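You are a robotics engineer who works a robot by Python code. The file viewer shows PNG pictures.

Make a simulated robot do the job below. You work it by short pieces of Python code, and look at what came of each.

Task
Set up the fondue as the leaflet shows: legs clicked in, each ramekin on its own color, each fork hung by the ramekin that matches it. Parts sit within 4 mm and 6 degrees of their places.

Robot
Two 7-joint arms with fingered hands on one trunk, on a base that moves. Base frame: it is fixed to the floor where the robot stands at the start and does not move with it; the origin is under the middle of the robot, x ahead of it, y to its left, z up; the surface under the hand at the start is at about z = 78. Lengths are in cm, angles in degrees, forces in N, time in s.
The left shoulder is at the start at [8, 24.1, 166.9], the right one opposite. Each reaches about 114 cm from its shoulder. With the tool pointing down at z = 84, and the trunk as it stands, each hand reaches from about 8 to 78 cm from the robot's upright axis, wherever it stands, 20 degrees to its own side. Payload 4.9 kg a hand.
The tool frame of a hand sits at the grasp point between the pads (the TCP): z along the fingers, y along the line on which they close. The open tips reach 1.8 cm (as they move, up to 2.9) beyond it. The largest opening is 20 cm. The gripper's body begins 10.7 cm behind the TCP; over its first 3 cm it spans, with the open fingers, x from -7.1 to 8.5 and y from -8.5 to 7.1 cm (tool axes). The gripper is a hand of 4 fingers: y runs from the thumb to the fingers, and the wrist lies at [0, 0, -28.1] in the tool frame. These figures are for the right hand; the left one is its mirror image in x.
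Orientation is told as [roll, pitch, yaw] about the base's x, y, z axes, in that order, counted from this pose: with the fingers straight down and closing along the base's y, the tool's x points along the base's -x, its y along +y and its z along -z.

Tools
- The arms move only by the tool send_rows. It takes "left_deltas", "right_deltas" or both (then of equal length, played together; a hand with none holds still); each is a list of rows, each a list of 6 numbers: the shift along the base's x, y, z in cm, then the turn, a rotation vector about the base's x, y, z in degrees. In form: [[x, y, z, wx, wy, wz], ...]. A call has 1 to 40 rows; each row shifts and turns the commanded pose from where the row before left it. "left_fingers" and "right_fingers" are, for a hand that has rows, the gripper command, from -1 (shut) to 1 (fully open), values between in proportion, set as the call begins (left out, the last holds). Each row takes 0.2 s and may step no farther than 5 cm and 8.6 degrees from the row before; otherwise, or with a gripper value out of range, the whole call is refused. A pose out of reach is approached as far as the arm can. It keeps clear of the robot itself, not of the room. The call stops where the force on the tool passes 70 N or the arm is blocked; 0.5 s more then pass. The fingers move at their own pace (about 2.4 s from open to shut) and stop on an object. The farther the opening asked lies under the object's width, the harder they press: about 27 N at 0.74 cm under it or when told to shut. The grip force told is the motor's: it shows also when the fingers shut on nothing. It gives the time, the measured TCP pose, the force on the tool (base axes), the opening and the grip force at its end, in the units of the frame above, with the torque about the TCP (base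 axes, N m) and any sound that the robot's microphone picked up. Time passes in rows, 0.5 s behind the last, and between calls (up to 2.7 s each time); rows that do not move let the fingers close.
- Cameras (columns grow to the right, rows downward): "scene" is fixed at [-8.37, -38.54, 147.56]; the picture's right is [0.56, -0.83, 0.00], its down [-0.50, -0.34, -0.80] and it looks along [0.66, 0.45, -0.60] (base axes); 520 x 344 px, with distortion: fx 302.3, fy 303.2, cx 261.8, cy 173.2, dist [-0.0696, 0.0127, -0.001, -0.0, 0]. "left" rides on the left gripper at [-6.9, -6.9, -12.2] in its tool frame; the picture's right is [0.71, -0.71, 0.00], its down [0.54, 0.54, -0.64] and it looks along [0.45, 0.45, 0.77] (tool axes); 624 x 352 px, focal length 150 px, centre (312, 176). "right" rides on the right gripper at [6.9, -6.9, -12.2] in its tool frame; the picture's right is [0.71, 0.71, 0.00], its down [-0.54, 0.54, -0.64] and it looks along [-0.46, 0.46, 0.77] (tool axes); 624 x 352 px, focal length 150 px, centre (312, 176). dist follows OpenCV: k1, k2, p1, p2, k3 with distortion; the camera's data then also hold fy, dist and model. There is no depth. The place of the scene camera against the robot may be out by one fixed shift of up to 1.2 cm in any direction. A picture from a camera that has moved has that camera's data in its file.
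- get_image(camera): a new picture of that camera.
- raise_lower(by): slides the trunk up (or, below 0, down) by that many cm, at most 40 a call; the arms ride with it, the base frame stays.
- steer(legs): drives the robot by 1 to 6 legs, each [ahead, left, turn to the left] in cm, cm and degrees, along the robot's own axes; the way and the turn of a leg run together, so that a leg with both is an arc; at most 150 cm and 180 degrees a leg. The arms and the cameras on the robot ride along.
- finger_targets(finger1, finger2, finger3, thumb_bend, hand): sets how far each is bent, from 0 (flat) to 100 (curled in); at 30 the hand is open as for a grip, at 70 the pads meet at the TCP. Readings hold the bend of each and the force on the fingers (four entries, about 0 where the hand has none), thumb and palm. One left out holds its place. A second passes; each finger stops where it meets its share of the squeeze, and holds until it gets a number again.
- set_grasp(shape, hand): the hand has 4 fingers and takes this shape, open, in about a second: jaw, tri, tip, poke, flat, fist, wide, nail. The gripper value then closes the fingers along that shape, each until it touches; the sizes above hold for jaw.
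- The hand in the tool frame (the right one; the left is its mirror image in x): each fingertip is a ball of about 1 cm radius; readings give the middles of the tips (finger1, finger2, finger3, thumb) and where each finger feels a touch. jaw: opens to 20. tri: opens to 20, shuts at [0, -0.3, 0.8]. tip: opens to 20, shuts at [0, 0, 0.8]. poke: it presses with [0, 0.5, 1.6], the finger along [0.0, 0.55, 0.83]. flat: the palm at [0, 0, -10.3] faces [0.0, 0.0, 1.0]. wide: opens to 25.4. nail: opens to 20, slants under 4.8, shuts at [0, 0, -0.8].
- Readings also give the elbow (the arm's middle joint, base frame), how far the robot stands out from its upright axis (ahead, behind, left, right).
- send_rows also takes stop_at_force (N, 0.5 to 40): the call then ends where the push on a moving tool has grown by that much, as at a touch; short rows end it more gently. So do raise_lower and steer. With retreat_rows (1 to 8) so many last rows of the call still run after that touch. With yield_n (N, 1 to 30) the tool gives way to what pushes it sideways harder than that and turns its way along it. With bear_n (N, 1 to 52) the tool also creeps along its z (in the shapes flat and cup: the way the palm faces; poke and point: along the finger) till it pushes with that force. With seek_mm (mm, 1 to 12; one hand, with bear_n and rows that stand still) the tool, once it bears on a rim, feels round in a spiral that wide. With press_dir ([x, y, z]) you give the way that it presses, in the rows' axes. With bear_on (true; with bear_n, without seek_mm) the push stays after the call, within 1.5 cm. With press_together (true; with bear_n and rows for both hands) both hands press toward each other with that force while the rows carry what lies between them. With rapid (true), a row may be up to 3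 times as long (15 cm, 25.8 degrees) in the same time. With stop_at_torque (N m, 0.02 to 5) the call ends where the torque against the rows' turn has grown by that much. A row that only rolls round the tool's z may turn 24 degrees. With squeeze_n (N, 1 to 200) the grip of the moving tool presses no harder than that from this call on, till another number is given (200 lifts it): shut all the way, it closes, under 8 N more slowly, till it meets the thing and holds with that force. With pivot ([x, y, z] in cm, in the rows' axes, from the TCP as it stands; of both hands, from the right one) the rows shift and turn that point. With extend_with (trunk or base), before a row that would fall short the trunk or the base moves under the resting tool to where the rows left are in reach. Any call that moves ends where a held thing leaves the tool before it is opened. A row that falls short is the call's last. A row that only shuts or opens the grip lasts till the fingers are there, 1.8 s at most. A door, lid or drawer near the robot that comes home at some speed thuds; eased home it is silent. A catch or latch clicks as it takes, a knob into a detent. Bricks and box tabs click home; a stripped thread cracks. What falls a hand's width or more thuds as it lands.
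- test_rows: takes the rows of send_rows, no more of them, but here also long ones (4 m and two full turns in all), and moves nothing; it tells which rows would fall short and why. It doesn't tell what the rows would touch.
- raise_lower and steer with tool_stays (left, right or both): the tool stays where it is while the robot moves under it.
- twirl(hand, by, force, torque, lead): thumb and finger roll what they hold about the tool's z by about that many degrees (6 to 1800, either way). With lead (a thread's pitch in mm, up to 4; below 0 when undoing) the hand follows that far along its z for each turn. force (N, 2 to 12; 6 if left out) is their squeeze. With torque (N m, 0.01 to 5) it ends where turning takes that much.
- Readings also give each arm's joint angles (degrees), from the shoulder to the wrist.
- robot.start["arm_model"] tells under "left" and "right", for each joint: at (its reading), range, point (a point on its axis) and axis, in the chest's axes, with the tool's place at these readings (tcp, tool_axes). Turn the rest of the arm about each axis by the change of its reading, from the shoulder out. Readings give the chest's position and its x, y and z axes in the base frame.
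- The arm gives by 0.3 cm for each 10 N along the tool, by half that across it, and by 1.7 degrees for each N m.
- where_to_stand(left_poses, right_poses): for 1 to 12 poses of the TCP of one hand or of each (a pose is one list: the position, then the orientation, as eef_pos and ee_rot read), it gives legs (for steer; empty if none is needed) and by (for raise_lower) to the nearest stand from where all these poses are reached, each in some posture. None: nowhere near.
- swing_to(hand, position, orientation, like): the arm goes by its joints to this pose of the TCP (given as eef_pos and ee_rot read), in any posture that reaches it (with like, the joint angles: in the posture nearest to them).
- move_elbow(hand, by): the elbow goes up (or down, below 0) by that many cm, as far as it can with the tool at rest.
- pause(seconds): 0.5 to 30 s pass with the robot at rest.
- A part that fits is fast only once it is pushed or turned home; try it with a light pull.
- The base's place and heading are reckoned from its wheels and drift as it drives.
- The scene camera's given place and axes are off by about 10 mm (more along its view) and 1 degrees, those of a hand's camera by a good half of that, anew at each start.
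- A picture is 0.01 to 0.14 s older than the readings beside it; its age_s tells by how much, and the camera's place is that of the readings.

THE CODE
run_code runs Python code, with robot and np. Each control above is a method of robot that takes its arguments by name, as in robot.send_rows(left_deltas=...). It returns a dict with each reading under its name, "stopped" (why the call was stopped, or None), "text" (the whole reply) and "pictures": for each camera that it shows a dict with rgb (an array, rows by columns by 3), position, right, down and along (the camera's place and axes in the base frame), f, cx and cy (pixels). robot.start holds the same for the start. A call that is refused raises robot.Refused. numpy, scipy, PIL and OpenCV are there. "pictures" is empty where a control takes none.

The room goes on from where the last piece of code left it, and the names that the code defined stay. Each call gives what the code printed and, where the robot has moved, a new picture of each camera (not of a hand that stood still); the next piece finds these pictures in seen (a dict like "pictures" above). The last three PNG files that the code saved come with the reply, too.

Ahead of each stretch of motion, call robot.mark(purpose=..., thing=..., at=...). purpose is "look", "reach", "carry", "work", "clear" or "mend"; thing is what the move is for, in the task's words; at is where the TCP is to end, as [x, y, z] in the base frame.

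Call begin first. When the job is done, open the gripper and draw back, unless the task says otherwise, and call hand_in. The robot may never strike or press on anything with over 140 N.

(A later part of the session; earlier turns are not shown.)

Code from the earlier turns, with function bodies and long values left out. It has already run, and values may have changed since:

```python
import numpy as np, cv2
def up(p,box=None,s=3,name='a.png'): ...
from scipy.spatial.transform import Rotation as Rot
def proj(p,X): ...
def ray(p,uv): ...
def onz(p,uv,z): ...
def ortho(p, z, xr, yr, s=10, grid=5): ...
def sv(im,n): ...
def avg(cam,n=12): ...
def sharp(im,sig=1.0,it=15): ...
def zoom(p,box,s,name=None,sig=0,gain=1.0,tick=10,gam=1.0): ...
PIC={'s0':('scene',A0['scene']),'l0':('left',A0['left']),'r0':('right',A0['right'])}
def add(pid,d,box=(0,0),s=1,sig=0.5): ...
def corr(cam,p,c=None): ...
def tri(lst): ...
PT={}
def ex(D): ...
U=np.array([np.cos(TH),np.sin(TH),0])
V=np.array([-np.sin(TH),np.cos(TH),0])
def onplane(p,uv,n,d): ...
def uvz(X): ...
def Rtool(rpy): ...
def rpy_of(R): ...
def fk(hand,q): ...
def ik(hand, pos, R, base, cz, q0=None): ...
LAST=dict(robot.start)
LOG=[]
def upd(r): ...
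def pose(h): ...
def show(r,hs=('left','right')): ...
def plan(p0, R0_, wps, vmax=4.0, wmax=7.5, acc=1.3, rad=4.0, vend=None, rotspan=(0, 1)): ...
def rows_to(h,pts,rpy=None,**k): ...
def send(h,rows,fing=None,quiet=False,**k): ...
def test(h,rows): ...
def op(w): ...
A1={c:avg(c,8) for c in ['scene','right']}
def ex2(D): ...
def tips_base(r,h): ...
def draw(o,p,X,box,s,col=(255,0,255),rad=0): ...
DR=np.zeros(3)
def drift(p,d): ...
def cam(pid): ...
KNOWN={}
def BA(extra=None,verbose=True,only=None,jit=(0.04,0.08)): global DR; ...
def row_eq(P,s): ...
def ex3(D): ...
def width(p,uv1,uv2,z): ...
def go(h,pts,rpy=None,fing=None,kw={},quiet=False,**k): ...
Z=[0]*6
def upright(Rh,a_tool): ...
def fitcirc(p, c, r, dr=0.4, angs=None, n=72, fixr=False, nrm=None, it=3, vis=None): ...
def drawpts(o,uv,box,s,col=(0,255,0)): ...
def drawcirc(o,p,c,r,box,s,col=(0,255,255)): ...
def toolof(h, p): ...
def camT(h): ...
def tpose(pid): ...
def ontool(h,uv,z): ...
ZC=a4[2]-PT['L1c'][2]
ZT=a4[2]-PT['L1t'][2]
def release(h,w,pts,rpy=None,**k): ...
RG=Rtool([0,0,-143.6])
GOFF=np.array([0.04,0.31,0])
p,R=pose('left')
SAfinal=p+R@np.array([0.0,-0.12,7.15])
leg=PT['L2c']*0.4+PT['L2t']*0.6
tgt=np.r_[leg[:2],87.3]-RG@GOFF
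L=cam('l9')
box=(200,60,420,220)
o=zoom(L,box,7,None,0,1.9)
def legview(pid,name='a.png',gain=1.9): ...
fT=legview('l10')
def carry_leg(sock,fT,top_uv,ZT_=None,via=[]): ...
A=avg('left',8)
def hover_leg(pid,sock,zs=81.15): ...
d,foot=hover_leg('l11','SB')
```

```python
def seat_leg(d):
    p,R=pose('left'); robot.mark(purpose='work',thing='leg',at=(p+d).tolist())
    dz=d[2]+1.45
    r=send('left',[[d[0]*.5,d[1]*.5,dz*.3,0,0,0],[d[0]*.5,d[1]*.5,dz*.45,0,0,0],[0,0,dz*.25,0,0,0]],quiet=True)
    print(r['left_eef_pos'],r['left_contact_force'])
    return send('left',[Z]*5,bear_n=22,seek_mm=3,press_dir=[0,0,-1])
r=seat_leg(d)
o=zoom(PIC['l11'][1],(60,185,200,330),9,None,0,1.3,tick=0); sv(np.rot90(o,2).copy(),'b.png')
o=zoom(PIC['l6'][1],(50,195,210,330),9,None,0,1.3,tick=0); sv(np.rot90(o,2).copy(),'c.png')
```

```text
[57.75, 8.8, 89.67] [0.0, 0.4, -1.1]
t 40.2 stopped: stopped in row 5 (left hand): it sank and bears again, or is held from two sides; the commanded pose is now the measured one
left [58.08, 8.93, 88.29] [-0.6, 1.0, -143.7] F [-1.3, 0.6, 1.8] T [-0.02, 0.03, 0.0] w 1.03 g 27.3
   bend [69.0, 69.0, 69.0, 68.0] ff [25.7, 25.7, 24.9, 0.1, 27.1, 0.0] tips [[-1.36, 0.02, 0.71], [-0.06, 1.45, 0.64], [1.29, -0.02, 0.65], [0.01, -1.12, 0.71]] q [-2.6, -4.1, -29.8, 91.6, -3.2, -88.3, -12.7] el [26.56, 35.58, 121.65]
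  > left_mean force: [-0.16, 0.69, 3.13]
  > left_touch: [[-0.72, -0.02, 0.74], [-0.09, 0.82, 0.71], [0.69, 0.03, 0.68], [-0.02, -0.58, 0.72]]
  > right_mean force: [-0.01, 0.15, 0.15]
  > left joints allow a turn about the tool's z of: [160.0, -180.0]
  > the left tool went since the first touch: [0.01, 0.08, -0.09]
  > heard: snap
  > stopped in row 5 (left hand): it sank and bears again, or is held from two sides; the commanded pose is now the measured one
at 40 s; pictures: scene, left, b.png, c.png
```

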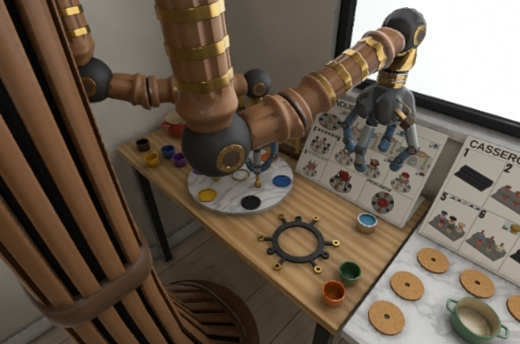

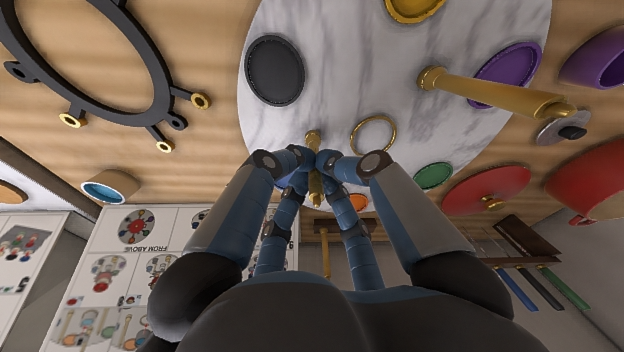

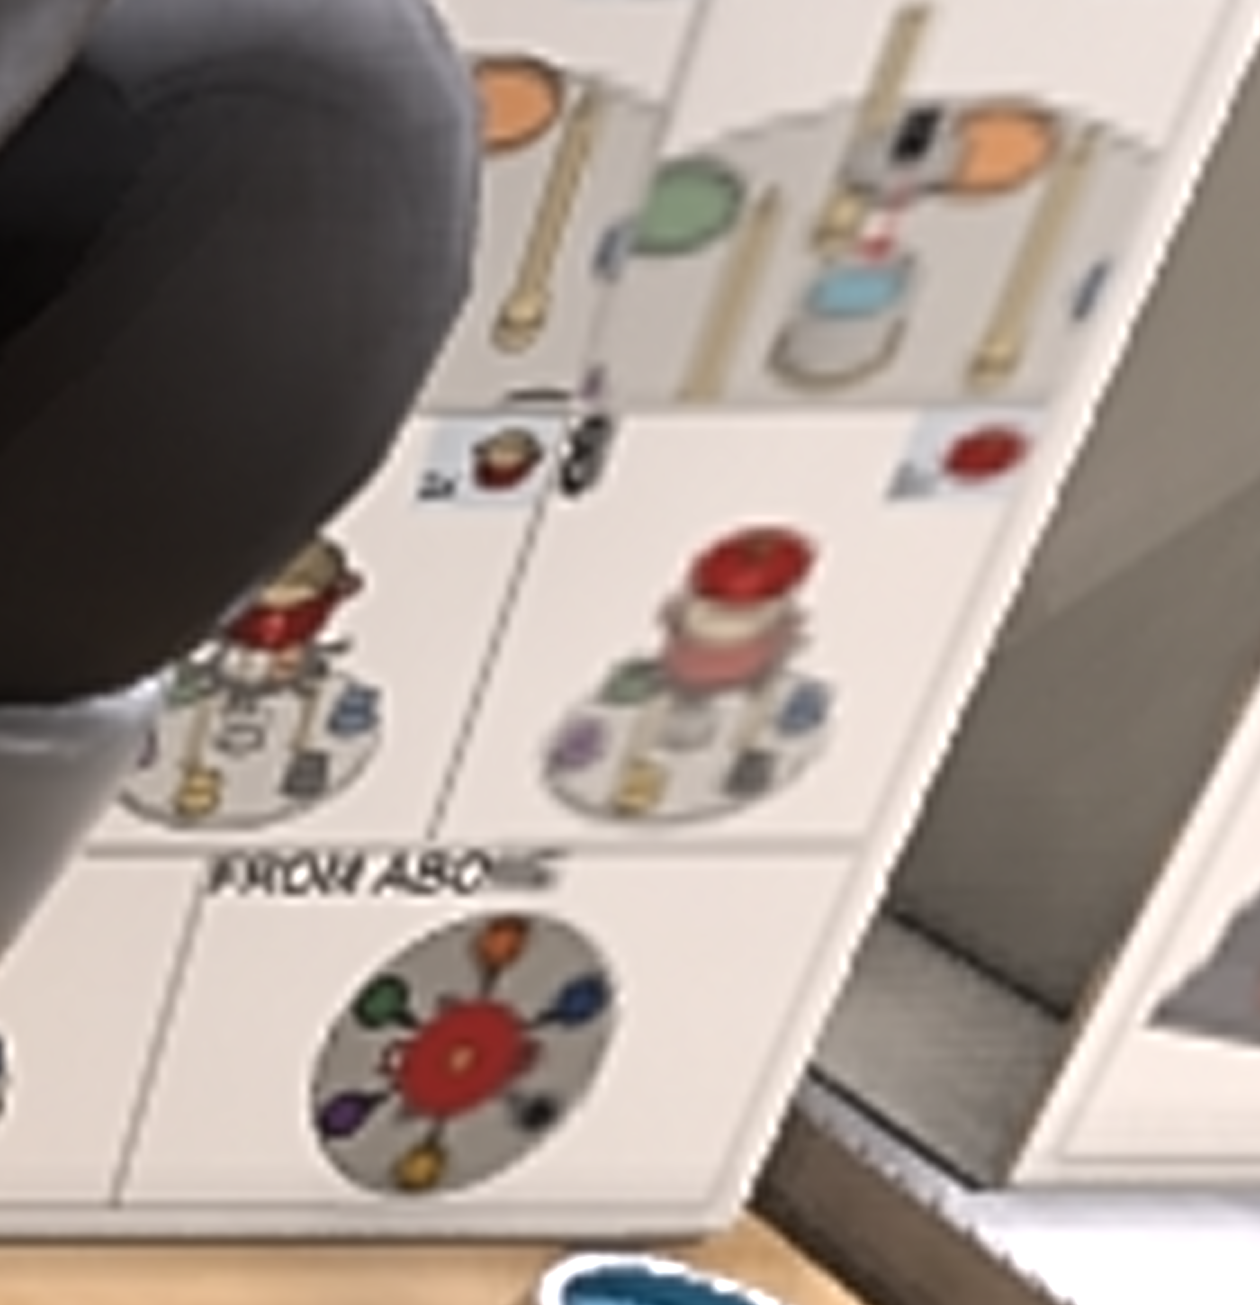

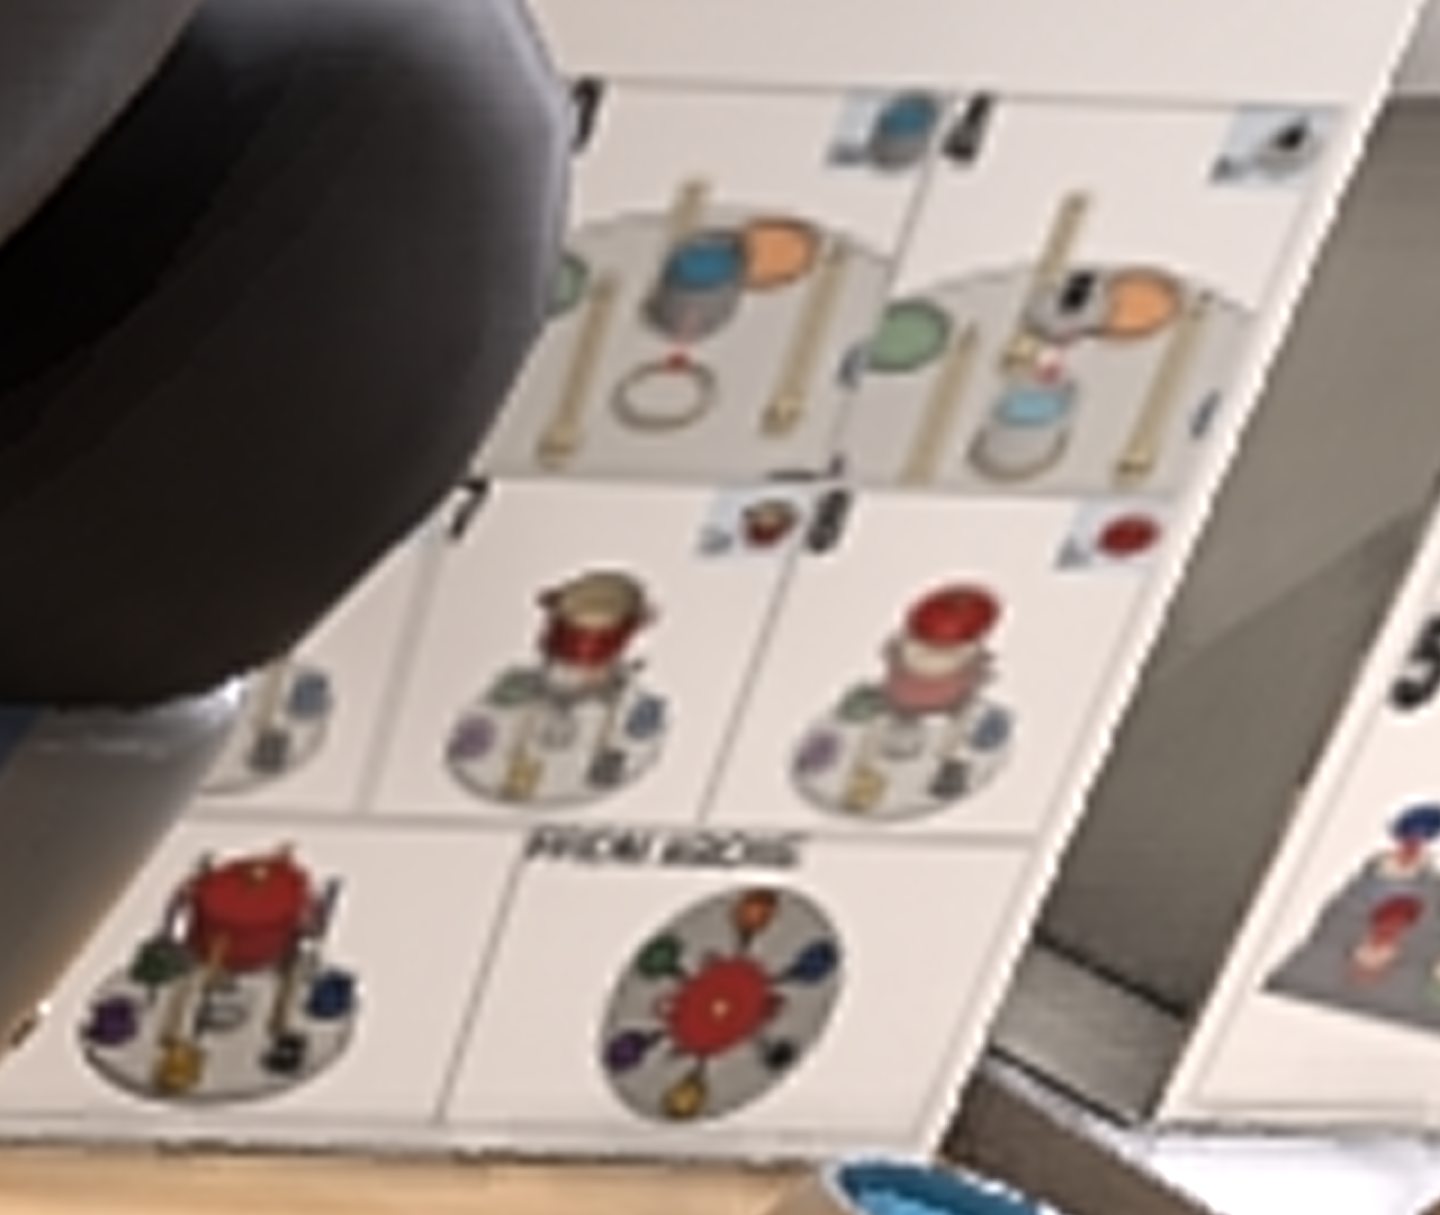

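```python
r=send('left',[[0,0,0.07,0,0,0]]*7,stop_at_force=5)
T=camT('left'); ey=np.array([0,1.,0]); ex_=np.array([1.,0,0])
for nm,uv in [('knuckle',(246,147)),('knuckle back',(226.5,142)),('distal',(280,137)),('prox base back',(171,260)),('base ball',(147,315))]:
    print(nm,onplane(T,uv,ey,-1.1 if 'base' not in nm else -0.5).round(1))
S1=corr('scene',A1['scene'])
for uv in [(381,138),(447,128),(400,118)]:
    d_=ray(S1,uv); c_=np.array([48.91,-34.07,0]); t_=((c_-S1['position'])[:2]@d_[:2])/(d_[:2]@d_[:2]); X=S1['position']+t_*d_; print('palm',(X-c_-[0,0,106]).round(1))
Lq=cam('l9')
for uv in [(210,61),(143,215),(95,335)]:
    print('leaflet edge',uvz(onplane(Lq,uv,V,14.3)))
```

```text
t 41.9 stopped: stopped in row 6 (left hand): the force on the tool changed by as much as was asked; the commanded pose now lies on the row's line, as far along as the tool got
left [58.08, 8.93, 88.31] [-0.5, 1.0, -143.7] F [-0.6, 0.0, -2.9] T [-0.05, 0.01, 0.02] w 1.02 g 27.2
   bend [69.0, 69.0, 69.0, 68.0] ff [25.0, 25.7, 24.7, 0.0, 26.3, 0.1] tips [[-1.36, 0.02, 0.71], [0.01, 1.47, 0.69], [1.29, -0.02, 0.65], [0.01, -1.12, 0.71]] q [-2.6, -4.1, -29.7, 91.6, -3.2, -88.2, -12.7] el [26.43, 35.76, 122.14]
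  > left_touch: [[-0.69, -0.04, 0.67], [-0.04, 0.87, 0.67], [0.62, 0.01, 0.68], [0.06, -0.47, 0.72]]
  > left joints allow a turn about the tool's z of: [160.0, -180.0]
  > stopped in row 6 (left hand): the force on the tool changed by as much as was asked; the commanded pose now lies on the row's line, as far along as the tool got
knuckle [-6.8 -1.1 -4.5]
knuckle back [-7.6 -1.1 -5.1]
distal [-5.2 -1.1 -0.8]
prox base back [ -6.7  -0.5 -10.2]
base ball [ -6.5  -0.5 -11.3]
palm [-1.   5.4 10. ]
palm [-0.  -5.  15.1]
palm [-0.4  3.1 14.8]
leaflet edge [72.7 14.3 78. ]
leaflet edge [80.3 14.3 93.2]
leaflet edge [83.3 14.3 98.6]
at 42 s; pictures: scene
```

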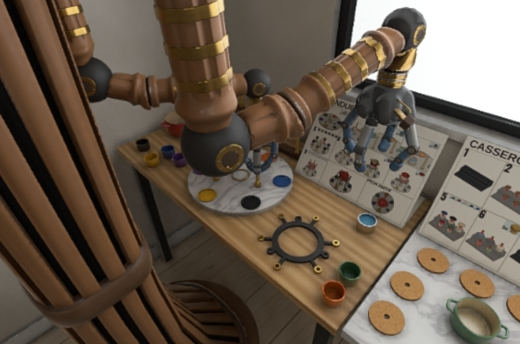

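```python
p,R=pose('left')
RG3=Rot.from_rotvec(U*np.radians(-4)).as_matrix()@RG
tgt=np.array([83.83,8.05,88.3])-RG3@np.array([0.02,0.2,0.8])-[0,0,0.8]; print(tgt,rpy_of(RG3))
robot.mark(purpose='clear',thing='leg',at=(p+[0,0,8]).tolist())
r=send('left',[Z],op(3.6),quiet=True)
robot.mark(purpose='reach',thing='leg',at=tgt.tolist())
hov=tgt+V*0.7+[0,0,5.2]
r=go('left',[p+[0,0,9],tgt+V*3.0-U*2+[0,0,9],hov],RG3,rad=[3.5,4],rotspan=(0.15,0.75),acc=1.1)
A=avg('left',6); PIC['l12']=('left',A)
L=cam('l12'); box=(170,60,420,300); o=zoom(L,box,5,None,0,1.9); draw(o,L,tips_base(LAST,'left'),box,5,rad=1)
draw(o,L,[PT[k] for k in ['L3c','L3t']],box,5,(0,255,255)); sv(o,'a.png')
```

```text
[83.70351683  8.25398155 88.28917269] [   2.83072581   -2.82727736 -143.66986988]
t 46.2 stopped: None
left [83.81, 8.9, 93.53] [2.7, -2.8, -143.7] F [0.4, 0.2, 0.6] T [0.03, 0.01, 0.0] w 3.73 g 0.1
   bend [63.0, 63.0, 63.0, 63.0] ff [0.0, 0.0, 0.1, 0.0, 0.0, 0.0] tips [[-2.69, 0.0, 0.79], [-0.04, 2.67, 0.81], [2.75, -0.06, 0.73], [-0.02, -2.79, 0.84]] q [-2.5, 25.3, -22.7, 63.5, 13.1, -85.4, -22.6] el [48.31, 31.65, 128.01]
  > left joints allow a turn about the tool's z of: [160.0, -210.0]
at 46 s; pictures: scene, left, a.png
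```

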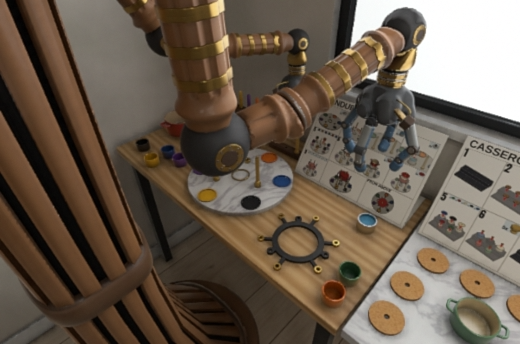

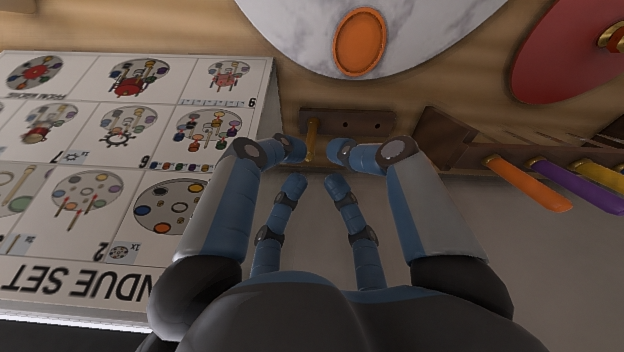

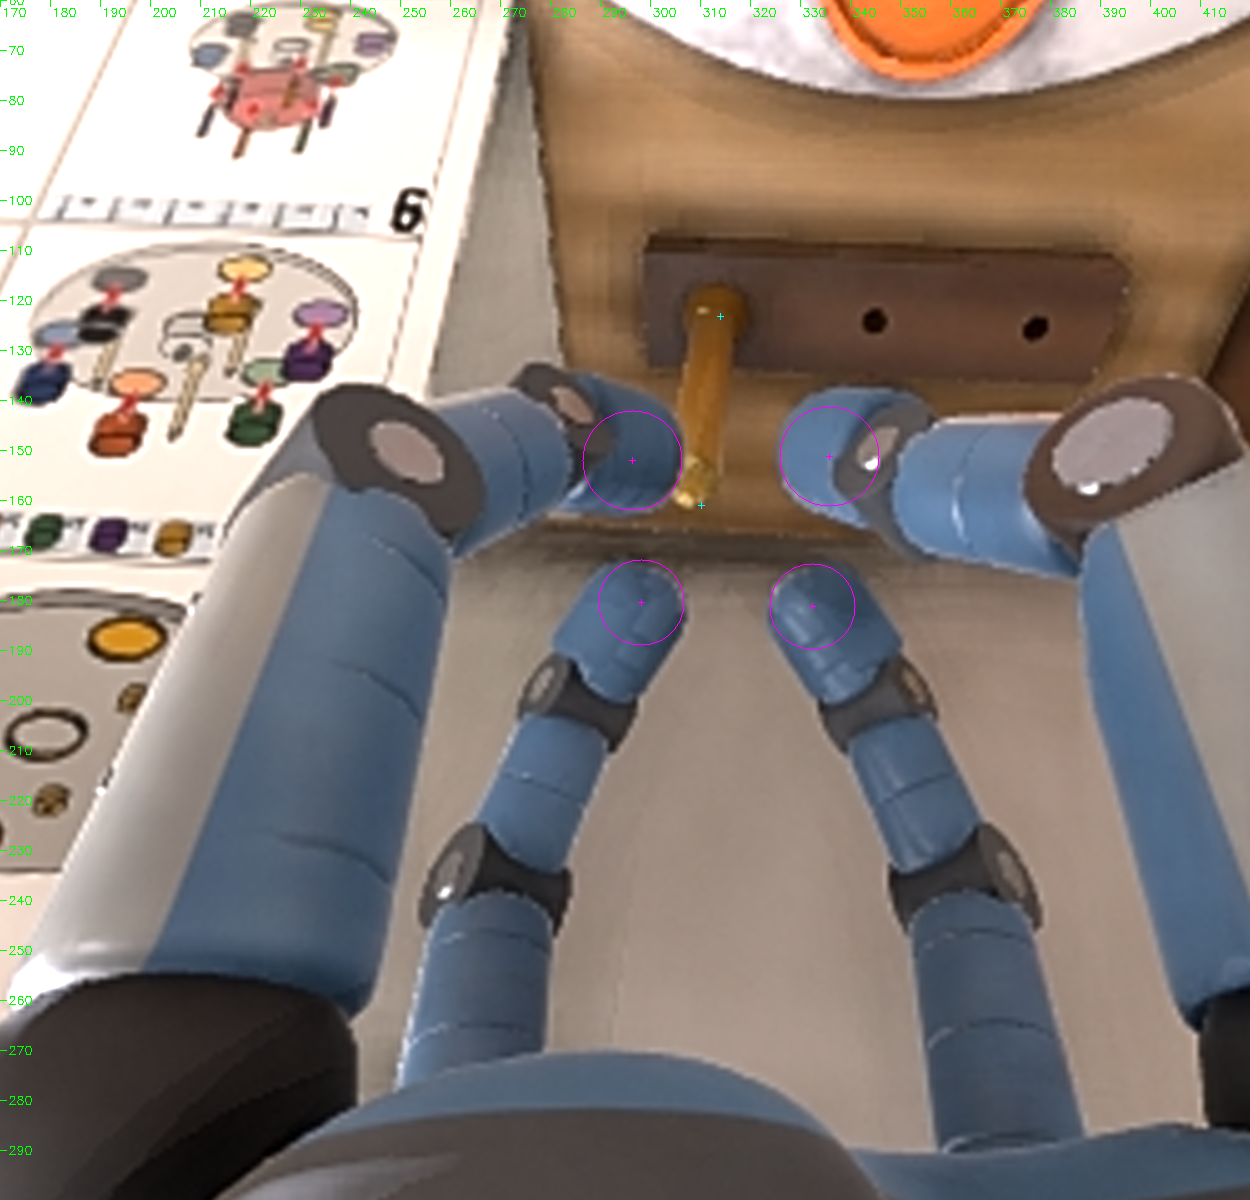

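```python
a,R=tpose('l12'); L=cam('l12')
t_=onz(L,(170+688/5,60+497/5),91.2); c_=onz(L,(170+716/5,60+312/5),80.2); g=c_+(t_-c_)*(87.5-80.2)/11
d=(g-R@np.array([0.02,0.2,0.8]))-a; print(t_.round(2),c_.round(2),d.round(2))
w=np.array([.25,.35,.25,.15,0,0,0]); wz=np.array([.08,.14,.17,.19,.19,.15,.08])
rows=np.c_[w*d[0],w*d[1],wz*d[2],np.zeros((7,3))]
r=send('left',rows,stop_at_force=5)
if not r['stopped']:
    r=send('left',[Z],-1)
    A=avg('left',6); PIC['l13']=('left',A); a,R=tpose('l13'); ZC0,ZT0=ZC,ZT
    ZC=((c_-a)@R)[2]; ZT=((t_-a)@R)[2]; print(ZC,ZT)
    L=cam('l13'); box=(285,115,345,215); o=zoom(L,box,11,None,0,1.9)
    foot,rr,e,uv=fitcirc(L,c_,1.09,0.3,angs=np.arange(60,285,5),fixr=True); drawpts(o,uv,box,11); sv(o,'a.png'); fT=(foot-a)@R; print(fT,e)
```

```text
[83.7   7.89 91.2 ] [83.55  7.9  80.2 ] [-0.4  -0.72 -5.31]
t 48.9 stopped: None
left [83.54, 8.26, 88.32] [2.9, -2.8, -143.8] F [-0.2, -0.5, 0.0] T [0.0, 0.02, 0.0] w 3.73 g 0.1
   bend [63.0, 63.0, 63.0, 63.0] ff [0.0, 0.0, 0.0, 0.0, 0.1, 0.0] tips [[-2.69, 0.0, 0.79], [-0.04, 2.67, 0.81], [2.75, -0.06, 0.73], [-0.02, -2.79, 0.84]] q [-4.8, 27.0, -22.6, 53.2, 14.0, -76.8, -22.7] el [49.28, 30.48, 128.82]
  > left joints allow a turn about the tool's z of: [160.0, -210.0]
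t 51.3 stopped: None
left [83.28, 8.32, 88.3] [2.9, -2.7, -143.8] F [1.6, -0.1, 0.3] T [-0.01, -0.06, 0.0] w 0.68 g 18.8
   bend [69.0, 68.0, 69.0, 69.0] ff [15.4, 19.2, 17.7, 0.1, 19.0, 0.0] tips [[-1.45, 0.0, 0.68], [-0.08, 1.35, 0.95], [1.31, 0.03, 0.82], [0.0, -1.32, 0.76]] q [-4.8, 26.7, -22.7, 53.7, 13.8, -76.9, -22.6] el [48.74, 30.68, 128.73]
  > left_mean force: [0.37, -0.01, -0.02]
  > left_touch: [[-0.67, -0.06, 0.7], [-0.23, 0.73, 0.95], [0.75, -0.13, 0.95], [0.03, -0.66, 0.79]]
  > right_mean force: [0.08, -0.07, -0.06]
  > left joints allow a turn about the tool's z of: [160.0, -210.0]
8.163745883657901 -2.810265082580233
[0.45843768 0.04667341 8.16427954] 0.031719666044331074
at 51 s; pictures: scene, left, a.png
```

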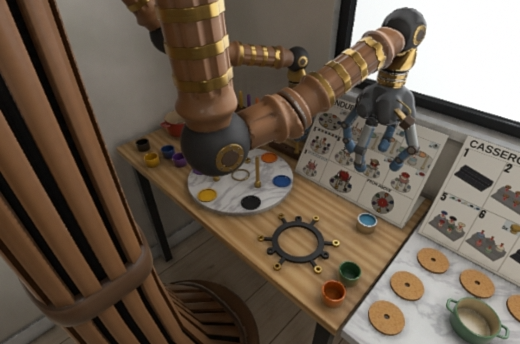

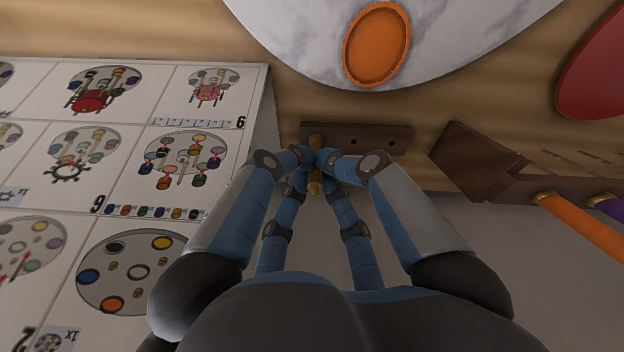

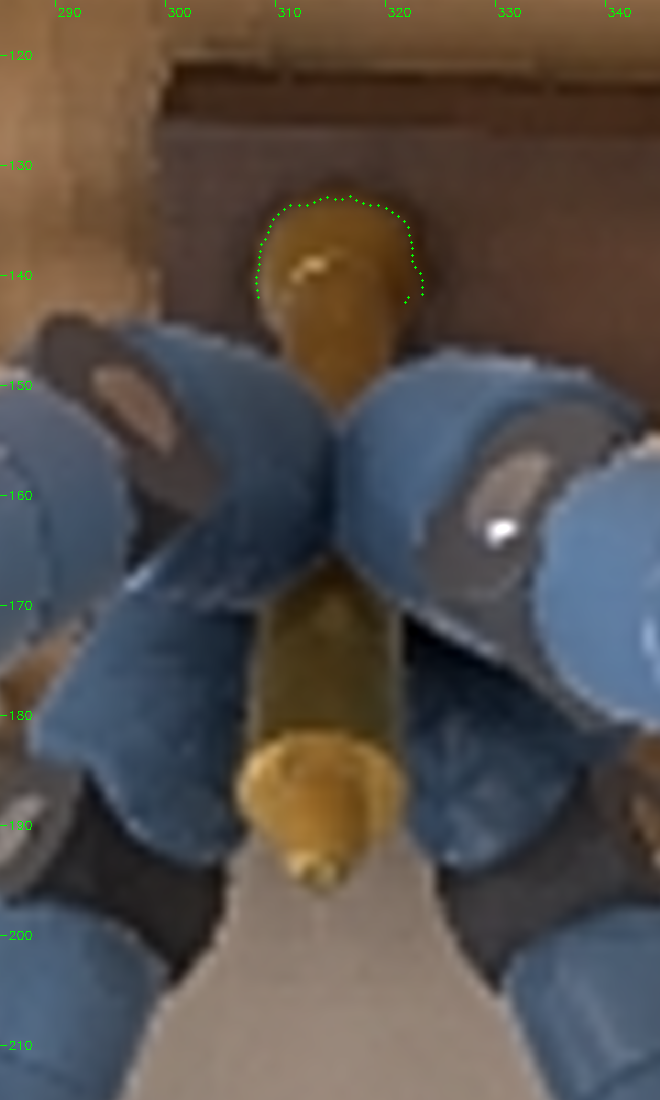

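```python
r=carry_leg('SC',fT,(314.1,193.9))
A=avg('left',8); PIC['l14']=('left',A)
d,foot=hover_leg('l14','SC')
```

```text
top [-0.07  0.09 -2.81] [   0.2   -2.7 -143.6]
t 54.1 stopped: None
left [67.71, 20.56, 92.28] [0.3, -2.7, -143.4] F [-0.9, 0.0, -1.8] T [0.0, 0.0, 0.04] w 0.68 g 26.9
   bend [69.0, 68.0, 69.0, 69.0] ff [22.1, 26.2, 23.7, 0.0, 26.3, 0.0] tips [[-1.28, 0.01, 0.68], [-0.06, 1.37, 0.84], [1.31, 0.03, 0.82], [-0.03, -1.22, 0.8]] q [7.5, -1.0, -19.5, 94.5, 2.2, -94.7, -32.8] el [29.72, 35.89, 122.32]
  > left_touch: [[-0.74, 0.01, 0.74], [-0.01, 0.71, 0.82], [0.69, -0.08, 0.79], [-0.02, -0.62, 0.79]]
  > left joints allow a turn about the tool's z of: [140.0, -200.0]
foot [67.58 20.53 84.14] [ 0.2  -0.09  8.18] 0.014
hole [67.4  20.64 81.15] 0.24 0.018
shift [-0.18  0.11 -2.99]
at 54 s; pictures: scene, left, a.png
```

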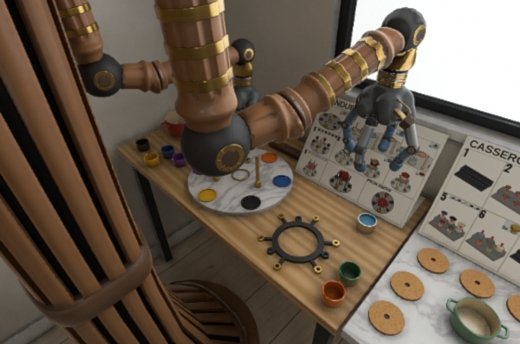

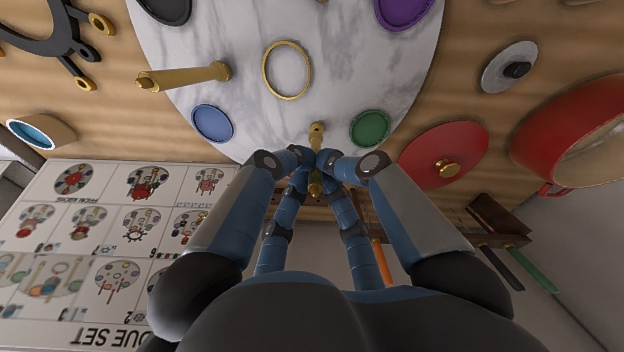

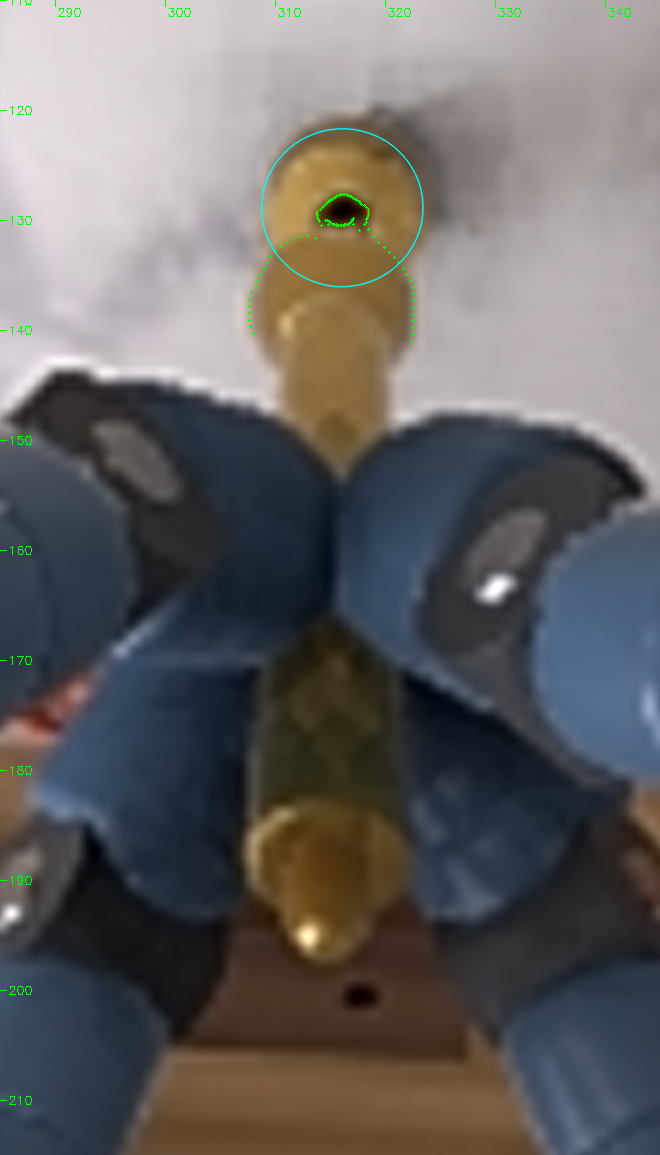

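```python
L=cam('l14'); a,R=tpose('l14'); fT=(foot-a)@R; tT=ontool('left',(314.7,195.6),ZT)
hole=onz(L,(316.1,130.2),81.15); add('l14',{'SC':(316.1,130.2)},sig=0.4)
Rn=upright(R,fT-tT); rv=np.degrees(Rot.from_matrix(Rn@R.T).as_rotvec()); print(tT.round(2),rv.round(2),hole.round(2),foot.round(2))
d=(hole-Rn@fT)-a; print(d)
p,_=pose('left'); robot.mark(purpose='work',thing='leg',at=(p+d).tolist())
dz=d[2]+1.45
r=send('left',[np.r_[d[:2]*.5,dz*.3,rv*.5],np.r_[d[:2]*.5,dz*.45,rv*.5],[0,0,dz*.25,0,0,0]],quiet=True); print(r['left_eef_pos'],r['left_contact_force'])
r=send('left',[Z]*5,bear_n=22,seek_mm=3,press_dir=[0,0,-1])
```

```text
[ 0.13  0.21 -2.81] [ 0.43 -2.71 -0.  ] [67.59 20.63 81.15] [67.58 20.53 84.14]
[-0.38077836  0.03758688 -2.98749394]
[67.4, 20.49, 90.76] [0.5, 0.6, -1.3]
t 58.2 stopped: stopped in row 5 (left hand): it sank and bears again, or is held from two sides; the commanded pose is now the measured one
left [67.64, 20.66, 89.22] [1.8, 0.2, -143.7] F [-0.9, 0.8, 0.7] T [0.02, 0.02, -0.01] w 0.78 g 27.5
   bend [69.0, 68.0, 69.0, 68.0] ff [25.6, 27.7, 25.4, 0.0, 28.9, 0.0] tips [[-1.28, 0.01, 0.68], [-0.06, 1.33, 0.9], [1.31, 0.03, 0.82], [-0.03, -1.22, 0.8]] q [7.1, -2.7, -19.5, 92.0, -0.1, -87.8, -32.7] el [28.13, 36.34, 121.95]
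  > left_mean force: [0.73, 0.78, 3.82]
  > left_touch: [[-0.68, 0.0, 0.78], [-0.01, 0.74, 0.82], [0.72, 0.01, 0.8], [-0.02, -0.6, 0.77]]
  > right_mean force: [0.02, -0.03, -0.09]
  > left joints allow a turn about the tool's z of: [140.0, -200.0]
  > the left tool went since the first touch: [0.25, 0.07, -0.09]
  > heard: snap
  > stopped in row 5 (left hand): it sank and bears again, or is held from two sides; the commanded pose is now the measured one
at 58 s; pictures: scene, left
```

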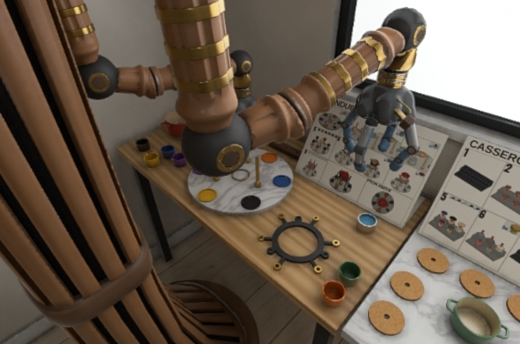

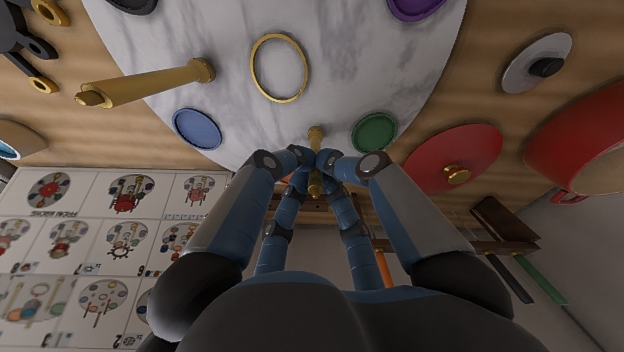

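```python
r=send('left',[[0,0,0.07,0,0,0]]*7,stop_at_force=5)
A=avg('left',8); PIC['l15']=('left',A)
o1=zoom(A,(490,20,590,110),7,None,0,1.5); o2=zoom(PIC['l14'][1],(465,25,565,115),7,None,0,1.5)
o3=zoom(PIC['l6'][1],(415,130,485,193),10,None,0,1.5); o4=zoom(PIC['l11'][1],(505,90,575,153),10,None,0,1.5)
sv(np.vstack([np.hstack([o1,o2]),np.hstack([o3,o4])]),'a.png')
zoom(PIC['l11'][1],(0,0,420,215),3.7,'b.png',0,1.3,tick=20)
zoom(PIC['l14'][1],(0,0,420,215),3.7,'c.png',0,1.3,tick=20)
```

```text
t 59.7 stopped: stopped in row 5 (left hand): the force on the tool changed by as much as was asked; the commanded pose now lies on the row's line, as far along as the tool got
left [67.62, 20.66, 89.23] [1.8, 0.2, -143.6] F [1.2, 0.3, -2.1] T [-0.02, 0.0, 0.03] w 0.78 g 26.9
   bend [69.0, 68.0, 69.0, 68.0] ff [24.7, 27.9, 25.7, 0.1, 28.0, 0.1] tips [[-1.28, 0.01, 0.68], [-0.06, 1.33, 0.9], [1.31, 0.03, 0.82], [-0.03, -1.22, 0.8]] q [7.0, -2.8, -19.5, 92.1, -0.1, -87.6, -32.6] el [28.29, 36.11, 122.09]
  > left_touch: [[-0.76, -0.06, 0.66], [0.08, 0.87, 0.76], [0.65, -0.01, 0.77], [0.05, -0.55, 0.77]]
  > left joints allow a turn about the tool's z of: [140.0, -200.0]
  > stopped in row 5 (left hand): the force on the tool changed by as much as was asked; the commanded pose now lies on the row's line, as far along as the tool got
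at 60 s; pictures: scene, a.png, b.png, c.png
```

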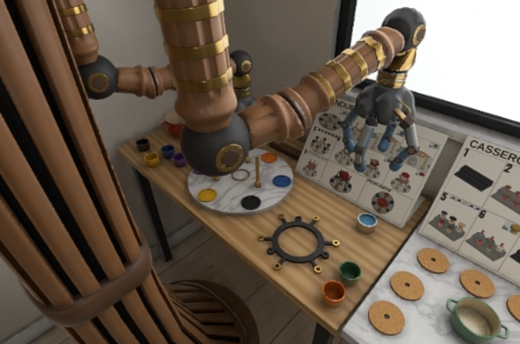

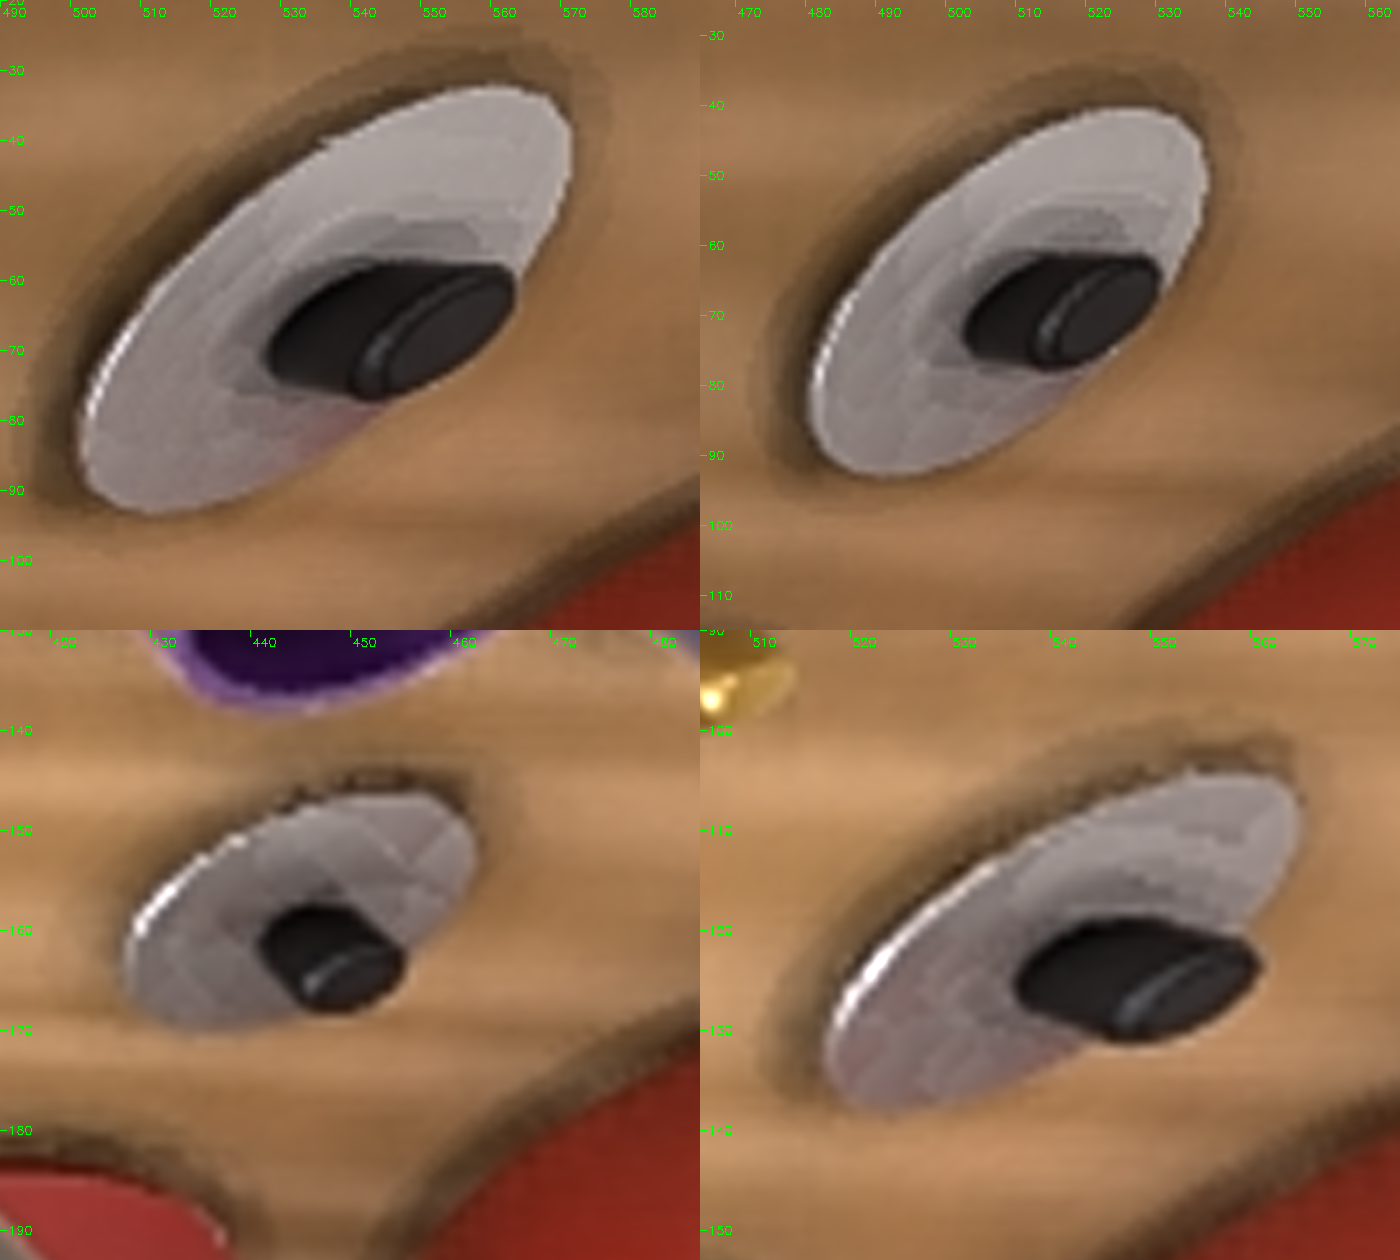

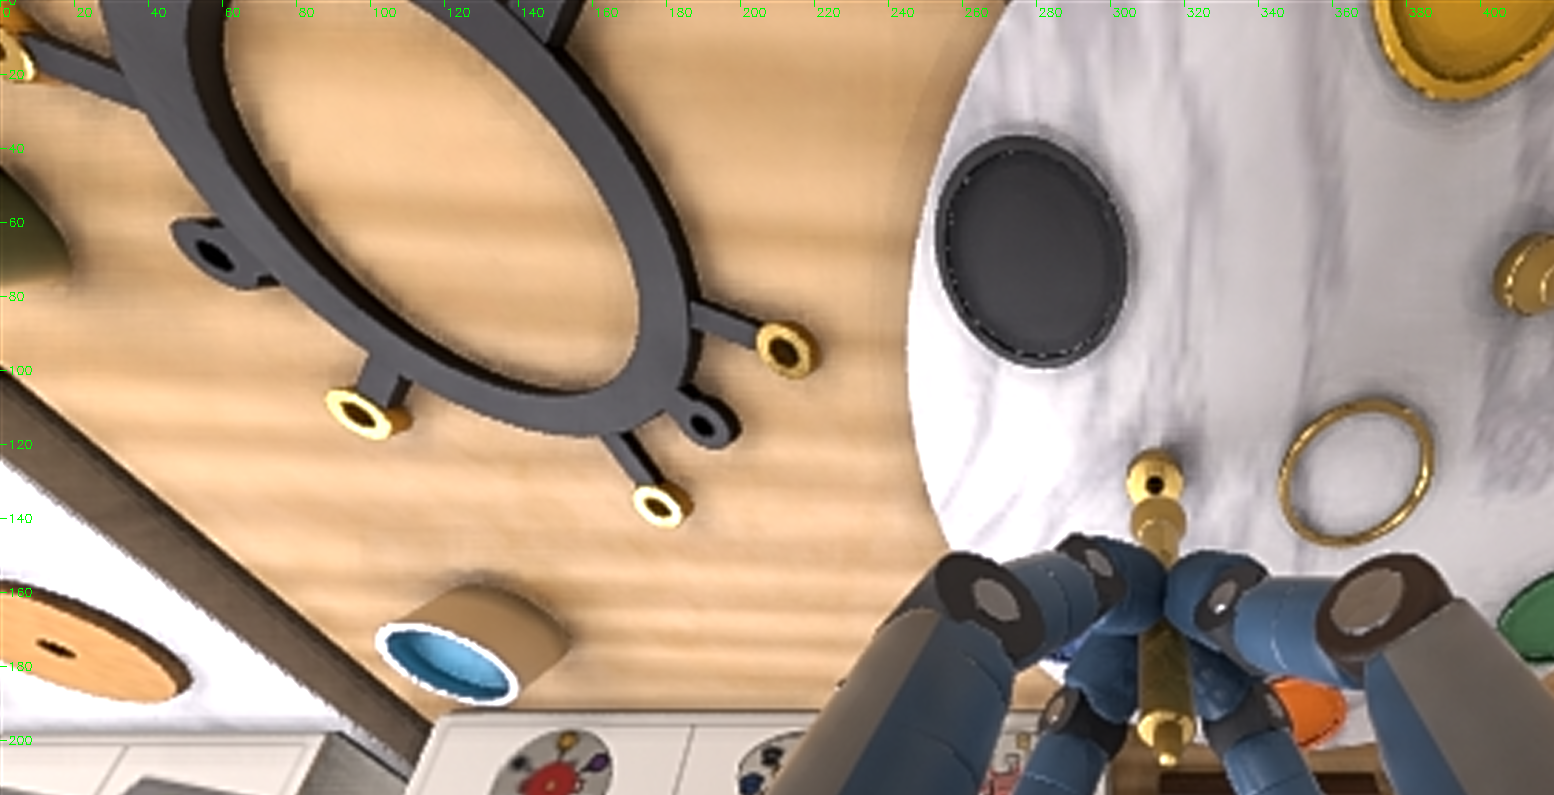

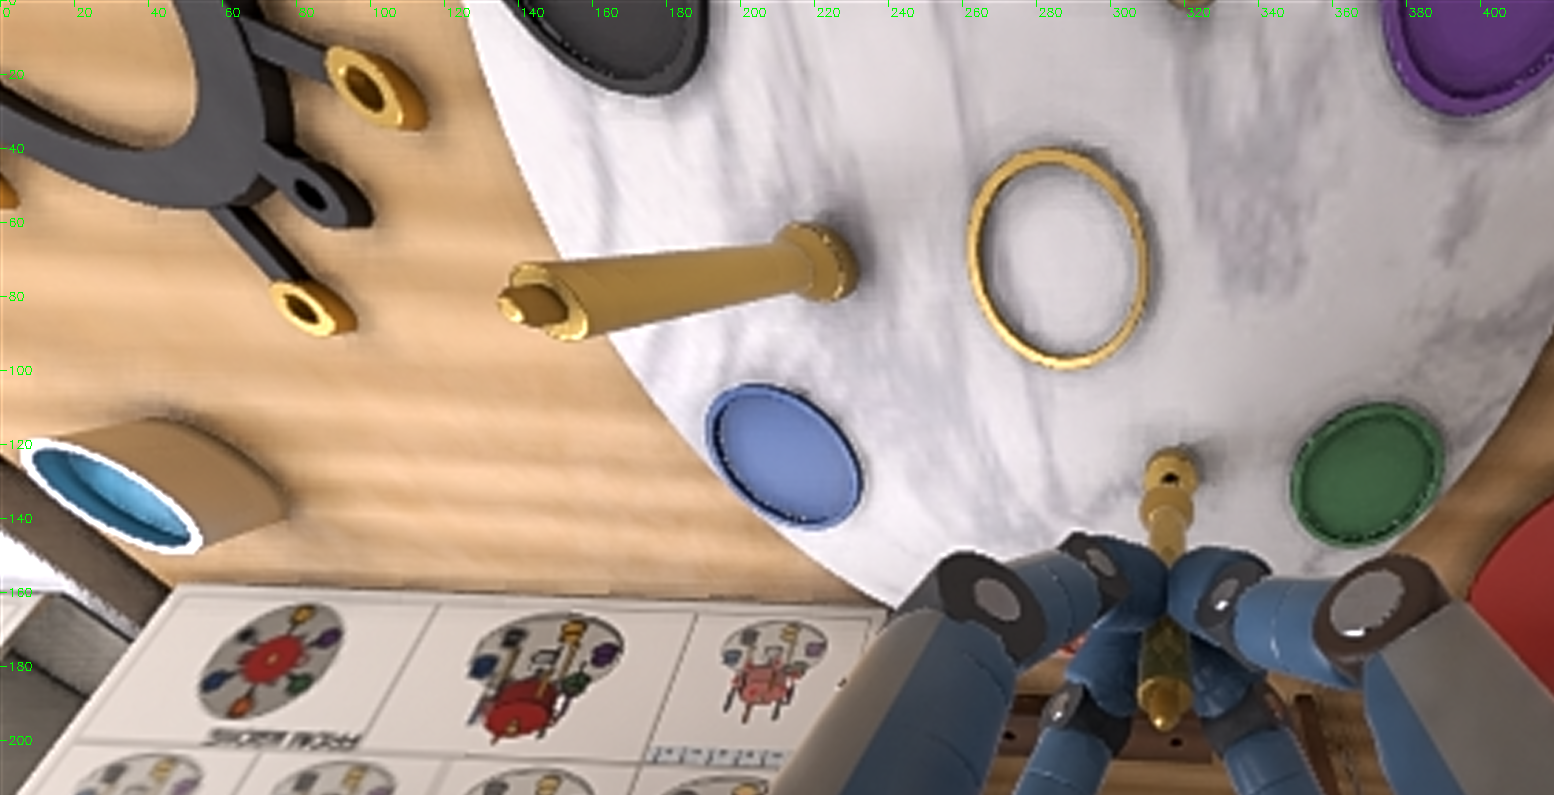

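```python
add('l15',dict(capk=(449,333)),(490,20),7,0.6); add('l14',dict(capk=(407,310)),(465,25),7,0.6); add('l6',dict(capk=(358,350)),(415,130),10,0.5); add('l11',dict(capk=(496,363)),(505,90),10,0.6)
add('l11',dict(E2=(784,350),E1=(657,506),E6=(358,413),G1=(702,425),G3=(215,256),K3=(56,648)),(0,0),3.7,0.5)
add('l14',dict(E2=(365,88),E1=(303,308),G1=(310,194),TB=(514,305)),(0,0),3.7,0.6)
def addcirc(pid,k,r0,dr=0.3,sig=0.4,c0=None,**kw):
    q=cam(pid); c,rr,e,uv=fitcirc(q,PT[k] if c0 is None else c0,r0,dr,**kw); print(pid,k,c.round(2),round(rr,2),round(e,3)); add(pid,{k:proj(q,c)},sig=sig); return c
for pid,k in [('l11','Dk'),('l14','Db'),('l14','Dg'),('l15','Db'),('l15','Dg')]: addcirc(pid,k,3.35)
for pid in ['l11','l14','l15']: addcirc(pid,'C',3.3,0.35)
for pid,uv in [('l11',(446/3.7,663/3.7)),('l14',(112/3.7,495/3.7)),('r2',(293.8,112))]: addcirc(pid,'BU',2.9,0.25,0.6,c0=onz(cam(pid),uv,PT['BU'][2]))
r1=LOG[0]; a,R=toolof('right',PIC['r1'][1]); TT=a+np.array(r1['right_fingertips'])@R.T
for i in range(4):
    uvp=(proj(cam('r1'),TT[i])-[170,0])*5; cand=[(544,958),(852,958),(496,660),(903,668)]; j=min(cand,key=lambda a:np.linalg.norm(uvp-a)); print(uvp.round(),j)
    add('r1',{'tr1_%d'%i:j},(170,0),5,0.7 if j[1]>900 else 1.2)
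    X=Rot.from_euler('z',DR[2],degrees=True).apply(TT[i]-[15,15,0])+[15+DR[0],15+DR[1],0]; KNOWN['tr1_%d'%i]=(X,0.08); PT['tr1_%d'%i]=X
PT['TB']=np.r_[PT['SB'][:2],92.1]
def ex4(D): return ex3(D)+list((D['TB']-D['SB'])[:2]/0.1)
BA(ex4,only=['SA','SB','SC','C','TB','capk','BU','E1','E4','G1','Rg','Ro','Rp','Rb','Ry','Rk','corner']+['D'+c for c in 'ogpykb'],jit=(0.08,0.1))
```

```text
l11 Dk [49.99  5.74 79.86] 3.31 0.008
l14 Db [64.89  3.41 79.86] 3.26 0.025
l14 Dg [69.16 29.3  79.86] 3.38 0.033
l15 Db [65.03  3.39 79.86] 3.29 0.021
l15 Dg [69.15 29.17 79.86] 3.21 0.042
l11 C [59.63 17.6  79.85] 3.37 0.036
l14 C [59.47 17.59 79.85] 3.14 0.034
l15 C [59.63 17.62 79.85] 3.15 0.029
l11 BU [ 62.18 -28.61  81.29] 2.83 0.037
l14 BU [ 61.93 -28.6   81.29] 2.64 0.052
r2 BU [ 62.12 -28.36  81.29] 2.96 0.014
[895. 655.] (903, 668)
[848. 936.] (852, 958)
[550. 940.] (544, 958)
[502. 649.] (496, 660)
cost 65.0 194 drift [0.36 0.02 0.1 ]
scene [ 1.09  0.63  2.   -0.24 -0.94 -0.2 ] [0.29 0.26 0.23 0.14 0.15 0.12]
left [-0.45 -0.27  0.38 -0.28  0.54 -0.25] [0.06 0.07 0.11 0.15 0.11 0.1 ]
right [ 0.23  0.05 -0.76 -0.25  0.23 -0.39] [0.13 0.12 0.15 0.16 0.14 0.16]
BU [ 62.1  -28.36  81.22] [0.12 0.11 0.13]
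C [59.6  17.53 79.74] [0.06 0.06 0.16]
Db [65.    3.33 79.68] [0.07 0.07 0.12]
Dg [69.16 29.19 79.68] [0.07 0.06 0.12]
Dk [50.06  5.73 79.68] [0.07 0.07 0.12]
Do [74.54 15.05 79.68] [0.07 0.06 0.12]
Dp [54.23 31.65 79.68] [0.07 0.07 0.13]
Dy [44.6  19.91 79.68] [0.08 0.08 0.13]
E1 [ 56.65 -14.39  78.54] [0.09 0.08 0.12]
E4 [ 35.15 -13.9   78.54] [0.11 0.1  0.12]
G1 [53.61 -9.93 78.59] [0.09 0.09 0.12]
Rb [55.34 51.25 81.12] [0.13 0.13 0.16]
Rg [ 42.56 -30.81  81.11] [0.13 0.12 0.16]
Rk [52.96 64.25 81.11] [0.16 0.19 0.16]
Ro [ 35.16 -29.79  81.11] [0.13 0.12 0.16]
Rp [54.08 42.97 81.11] [0.12 0.11 0.16]
Ry [47.82 52.16 81.12] [0.15 0.14 0.16]
SA [52.83 23.   80.67] [0.07 0.06 0.13]
SB [58.2   8.83 80.66] [0.07 0.06 0.13]
SC [67.78 20.58 80.66] [0.07 0.06 0.13]
TB [58.21  8.83 91.9 ] [0.08 0.12 0.16]
capk [63.38 47.23 80.39] [0.08 0.11 0.16]
corner [46.67 75.88 77.48] [0.2  0.3  0.31]
  big r0 leafL [-1.  -0.2]
at 60 s; pictures: none, as the robot has not moved
```

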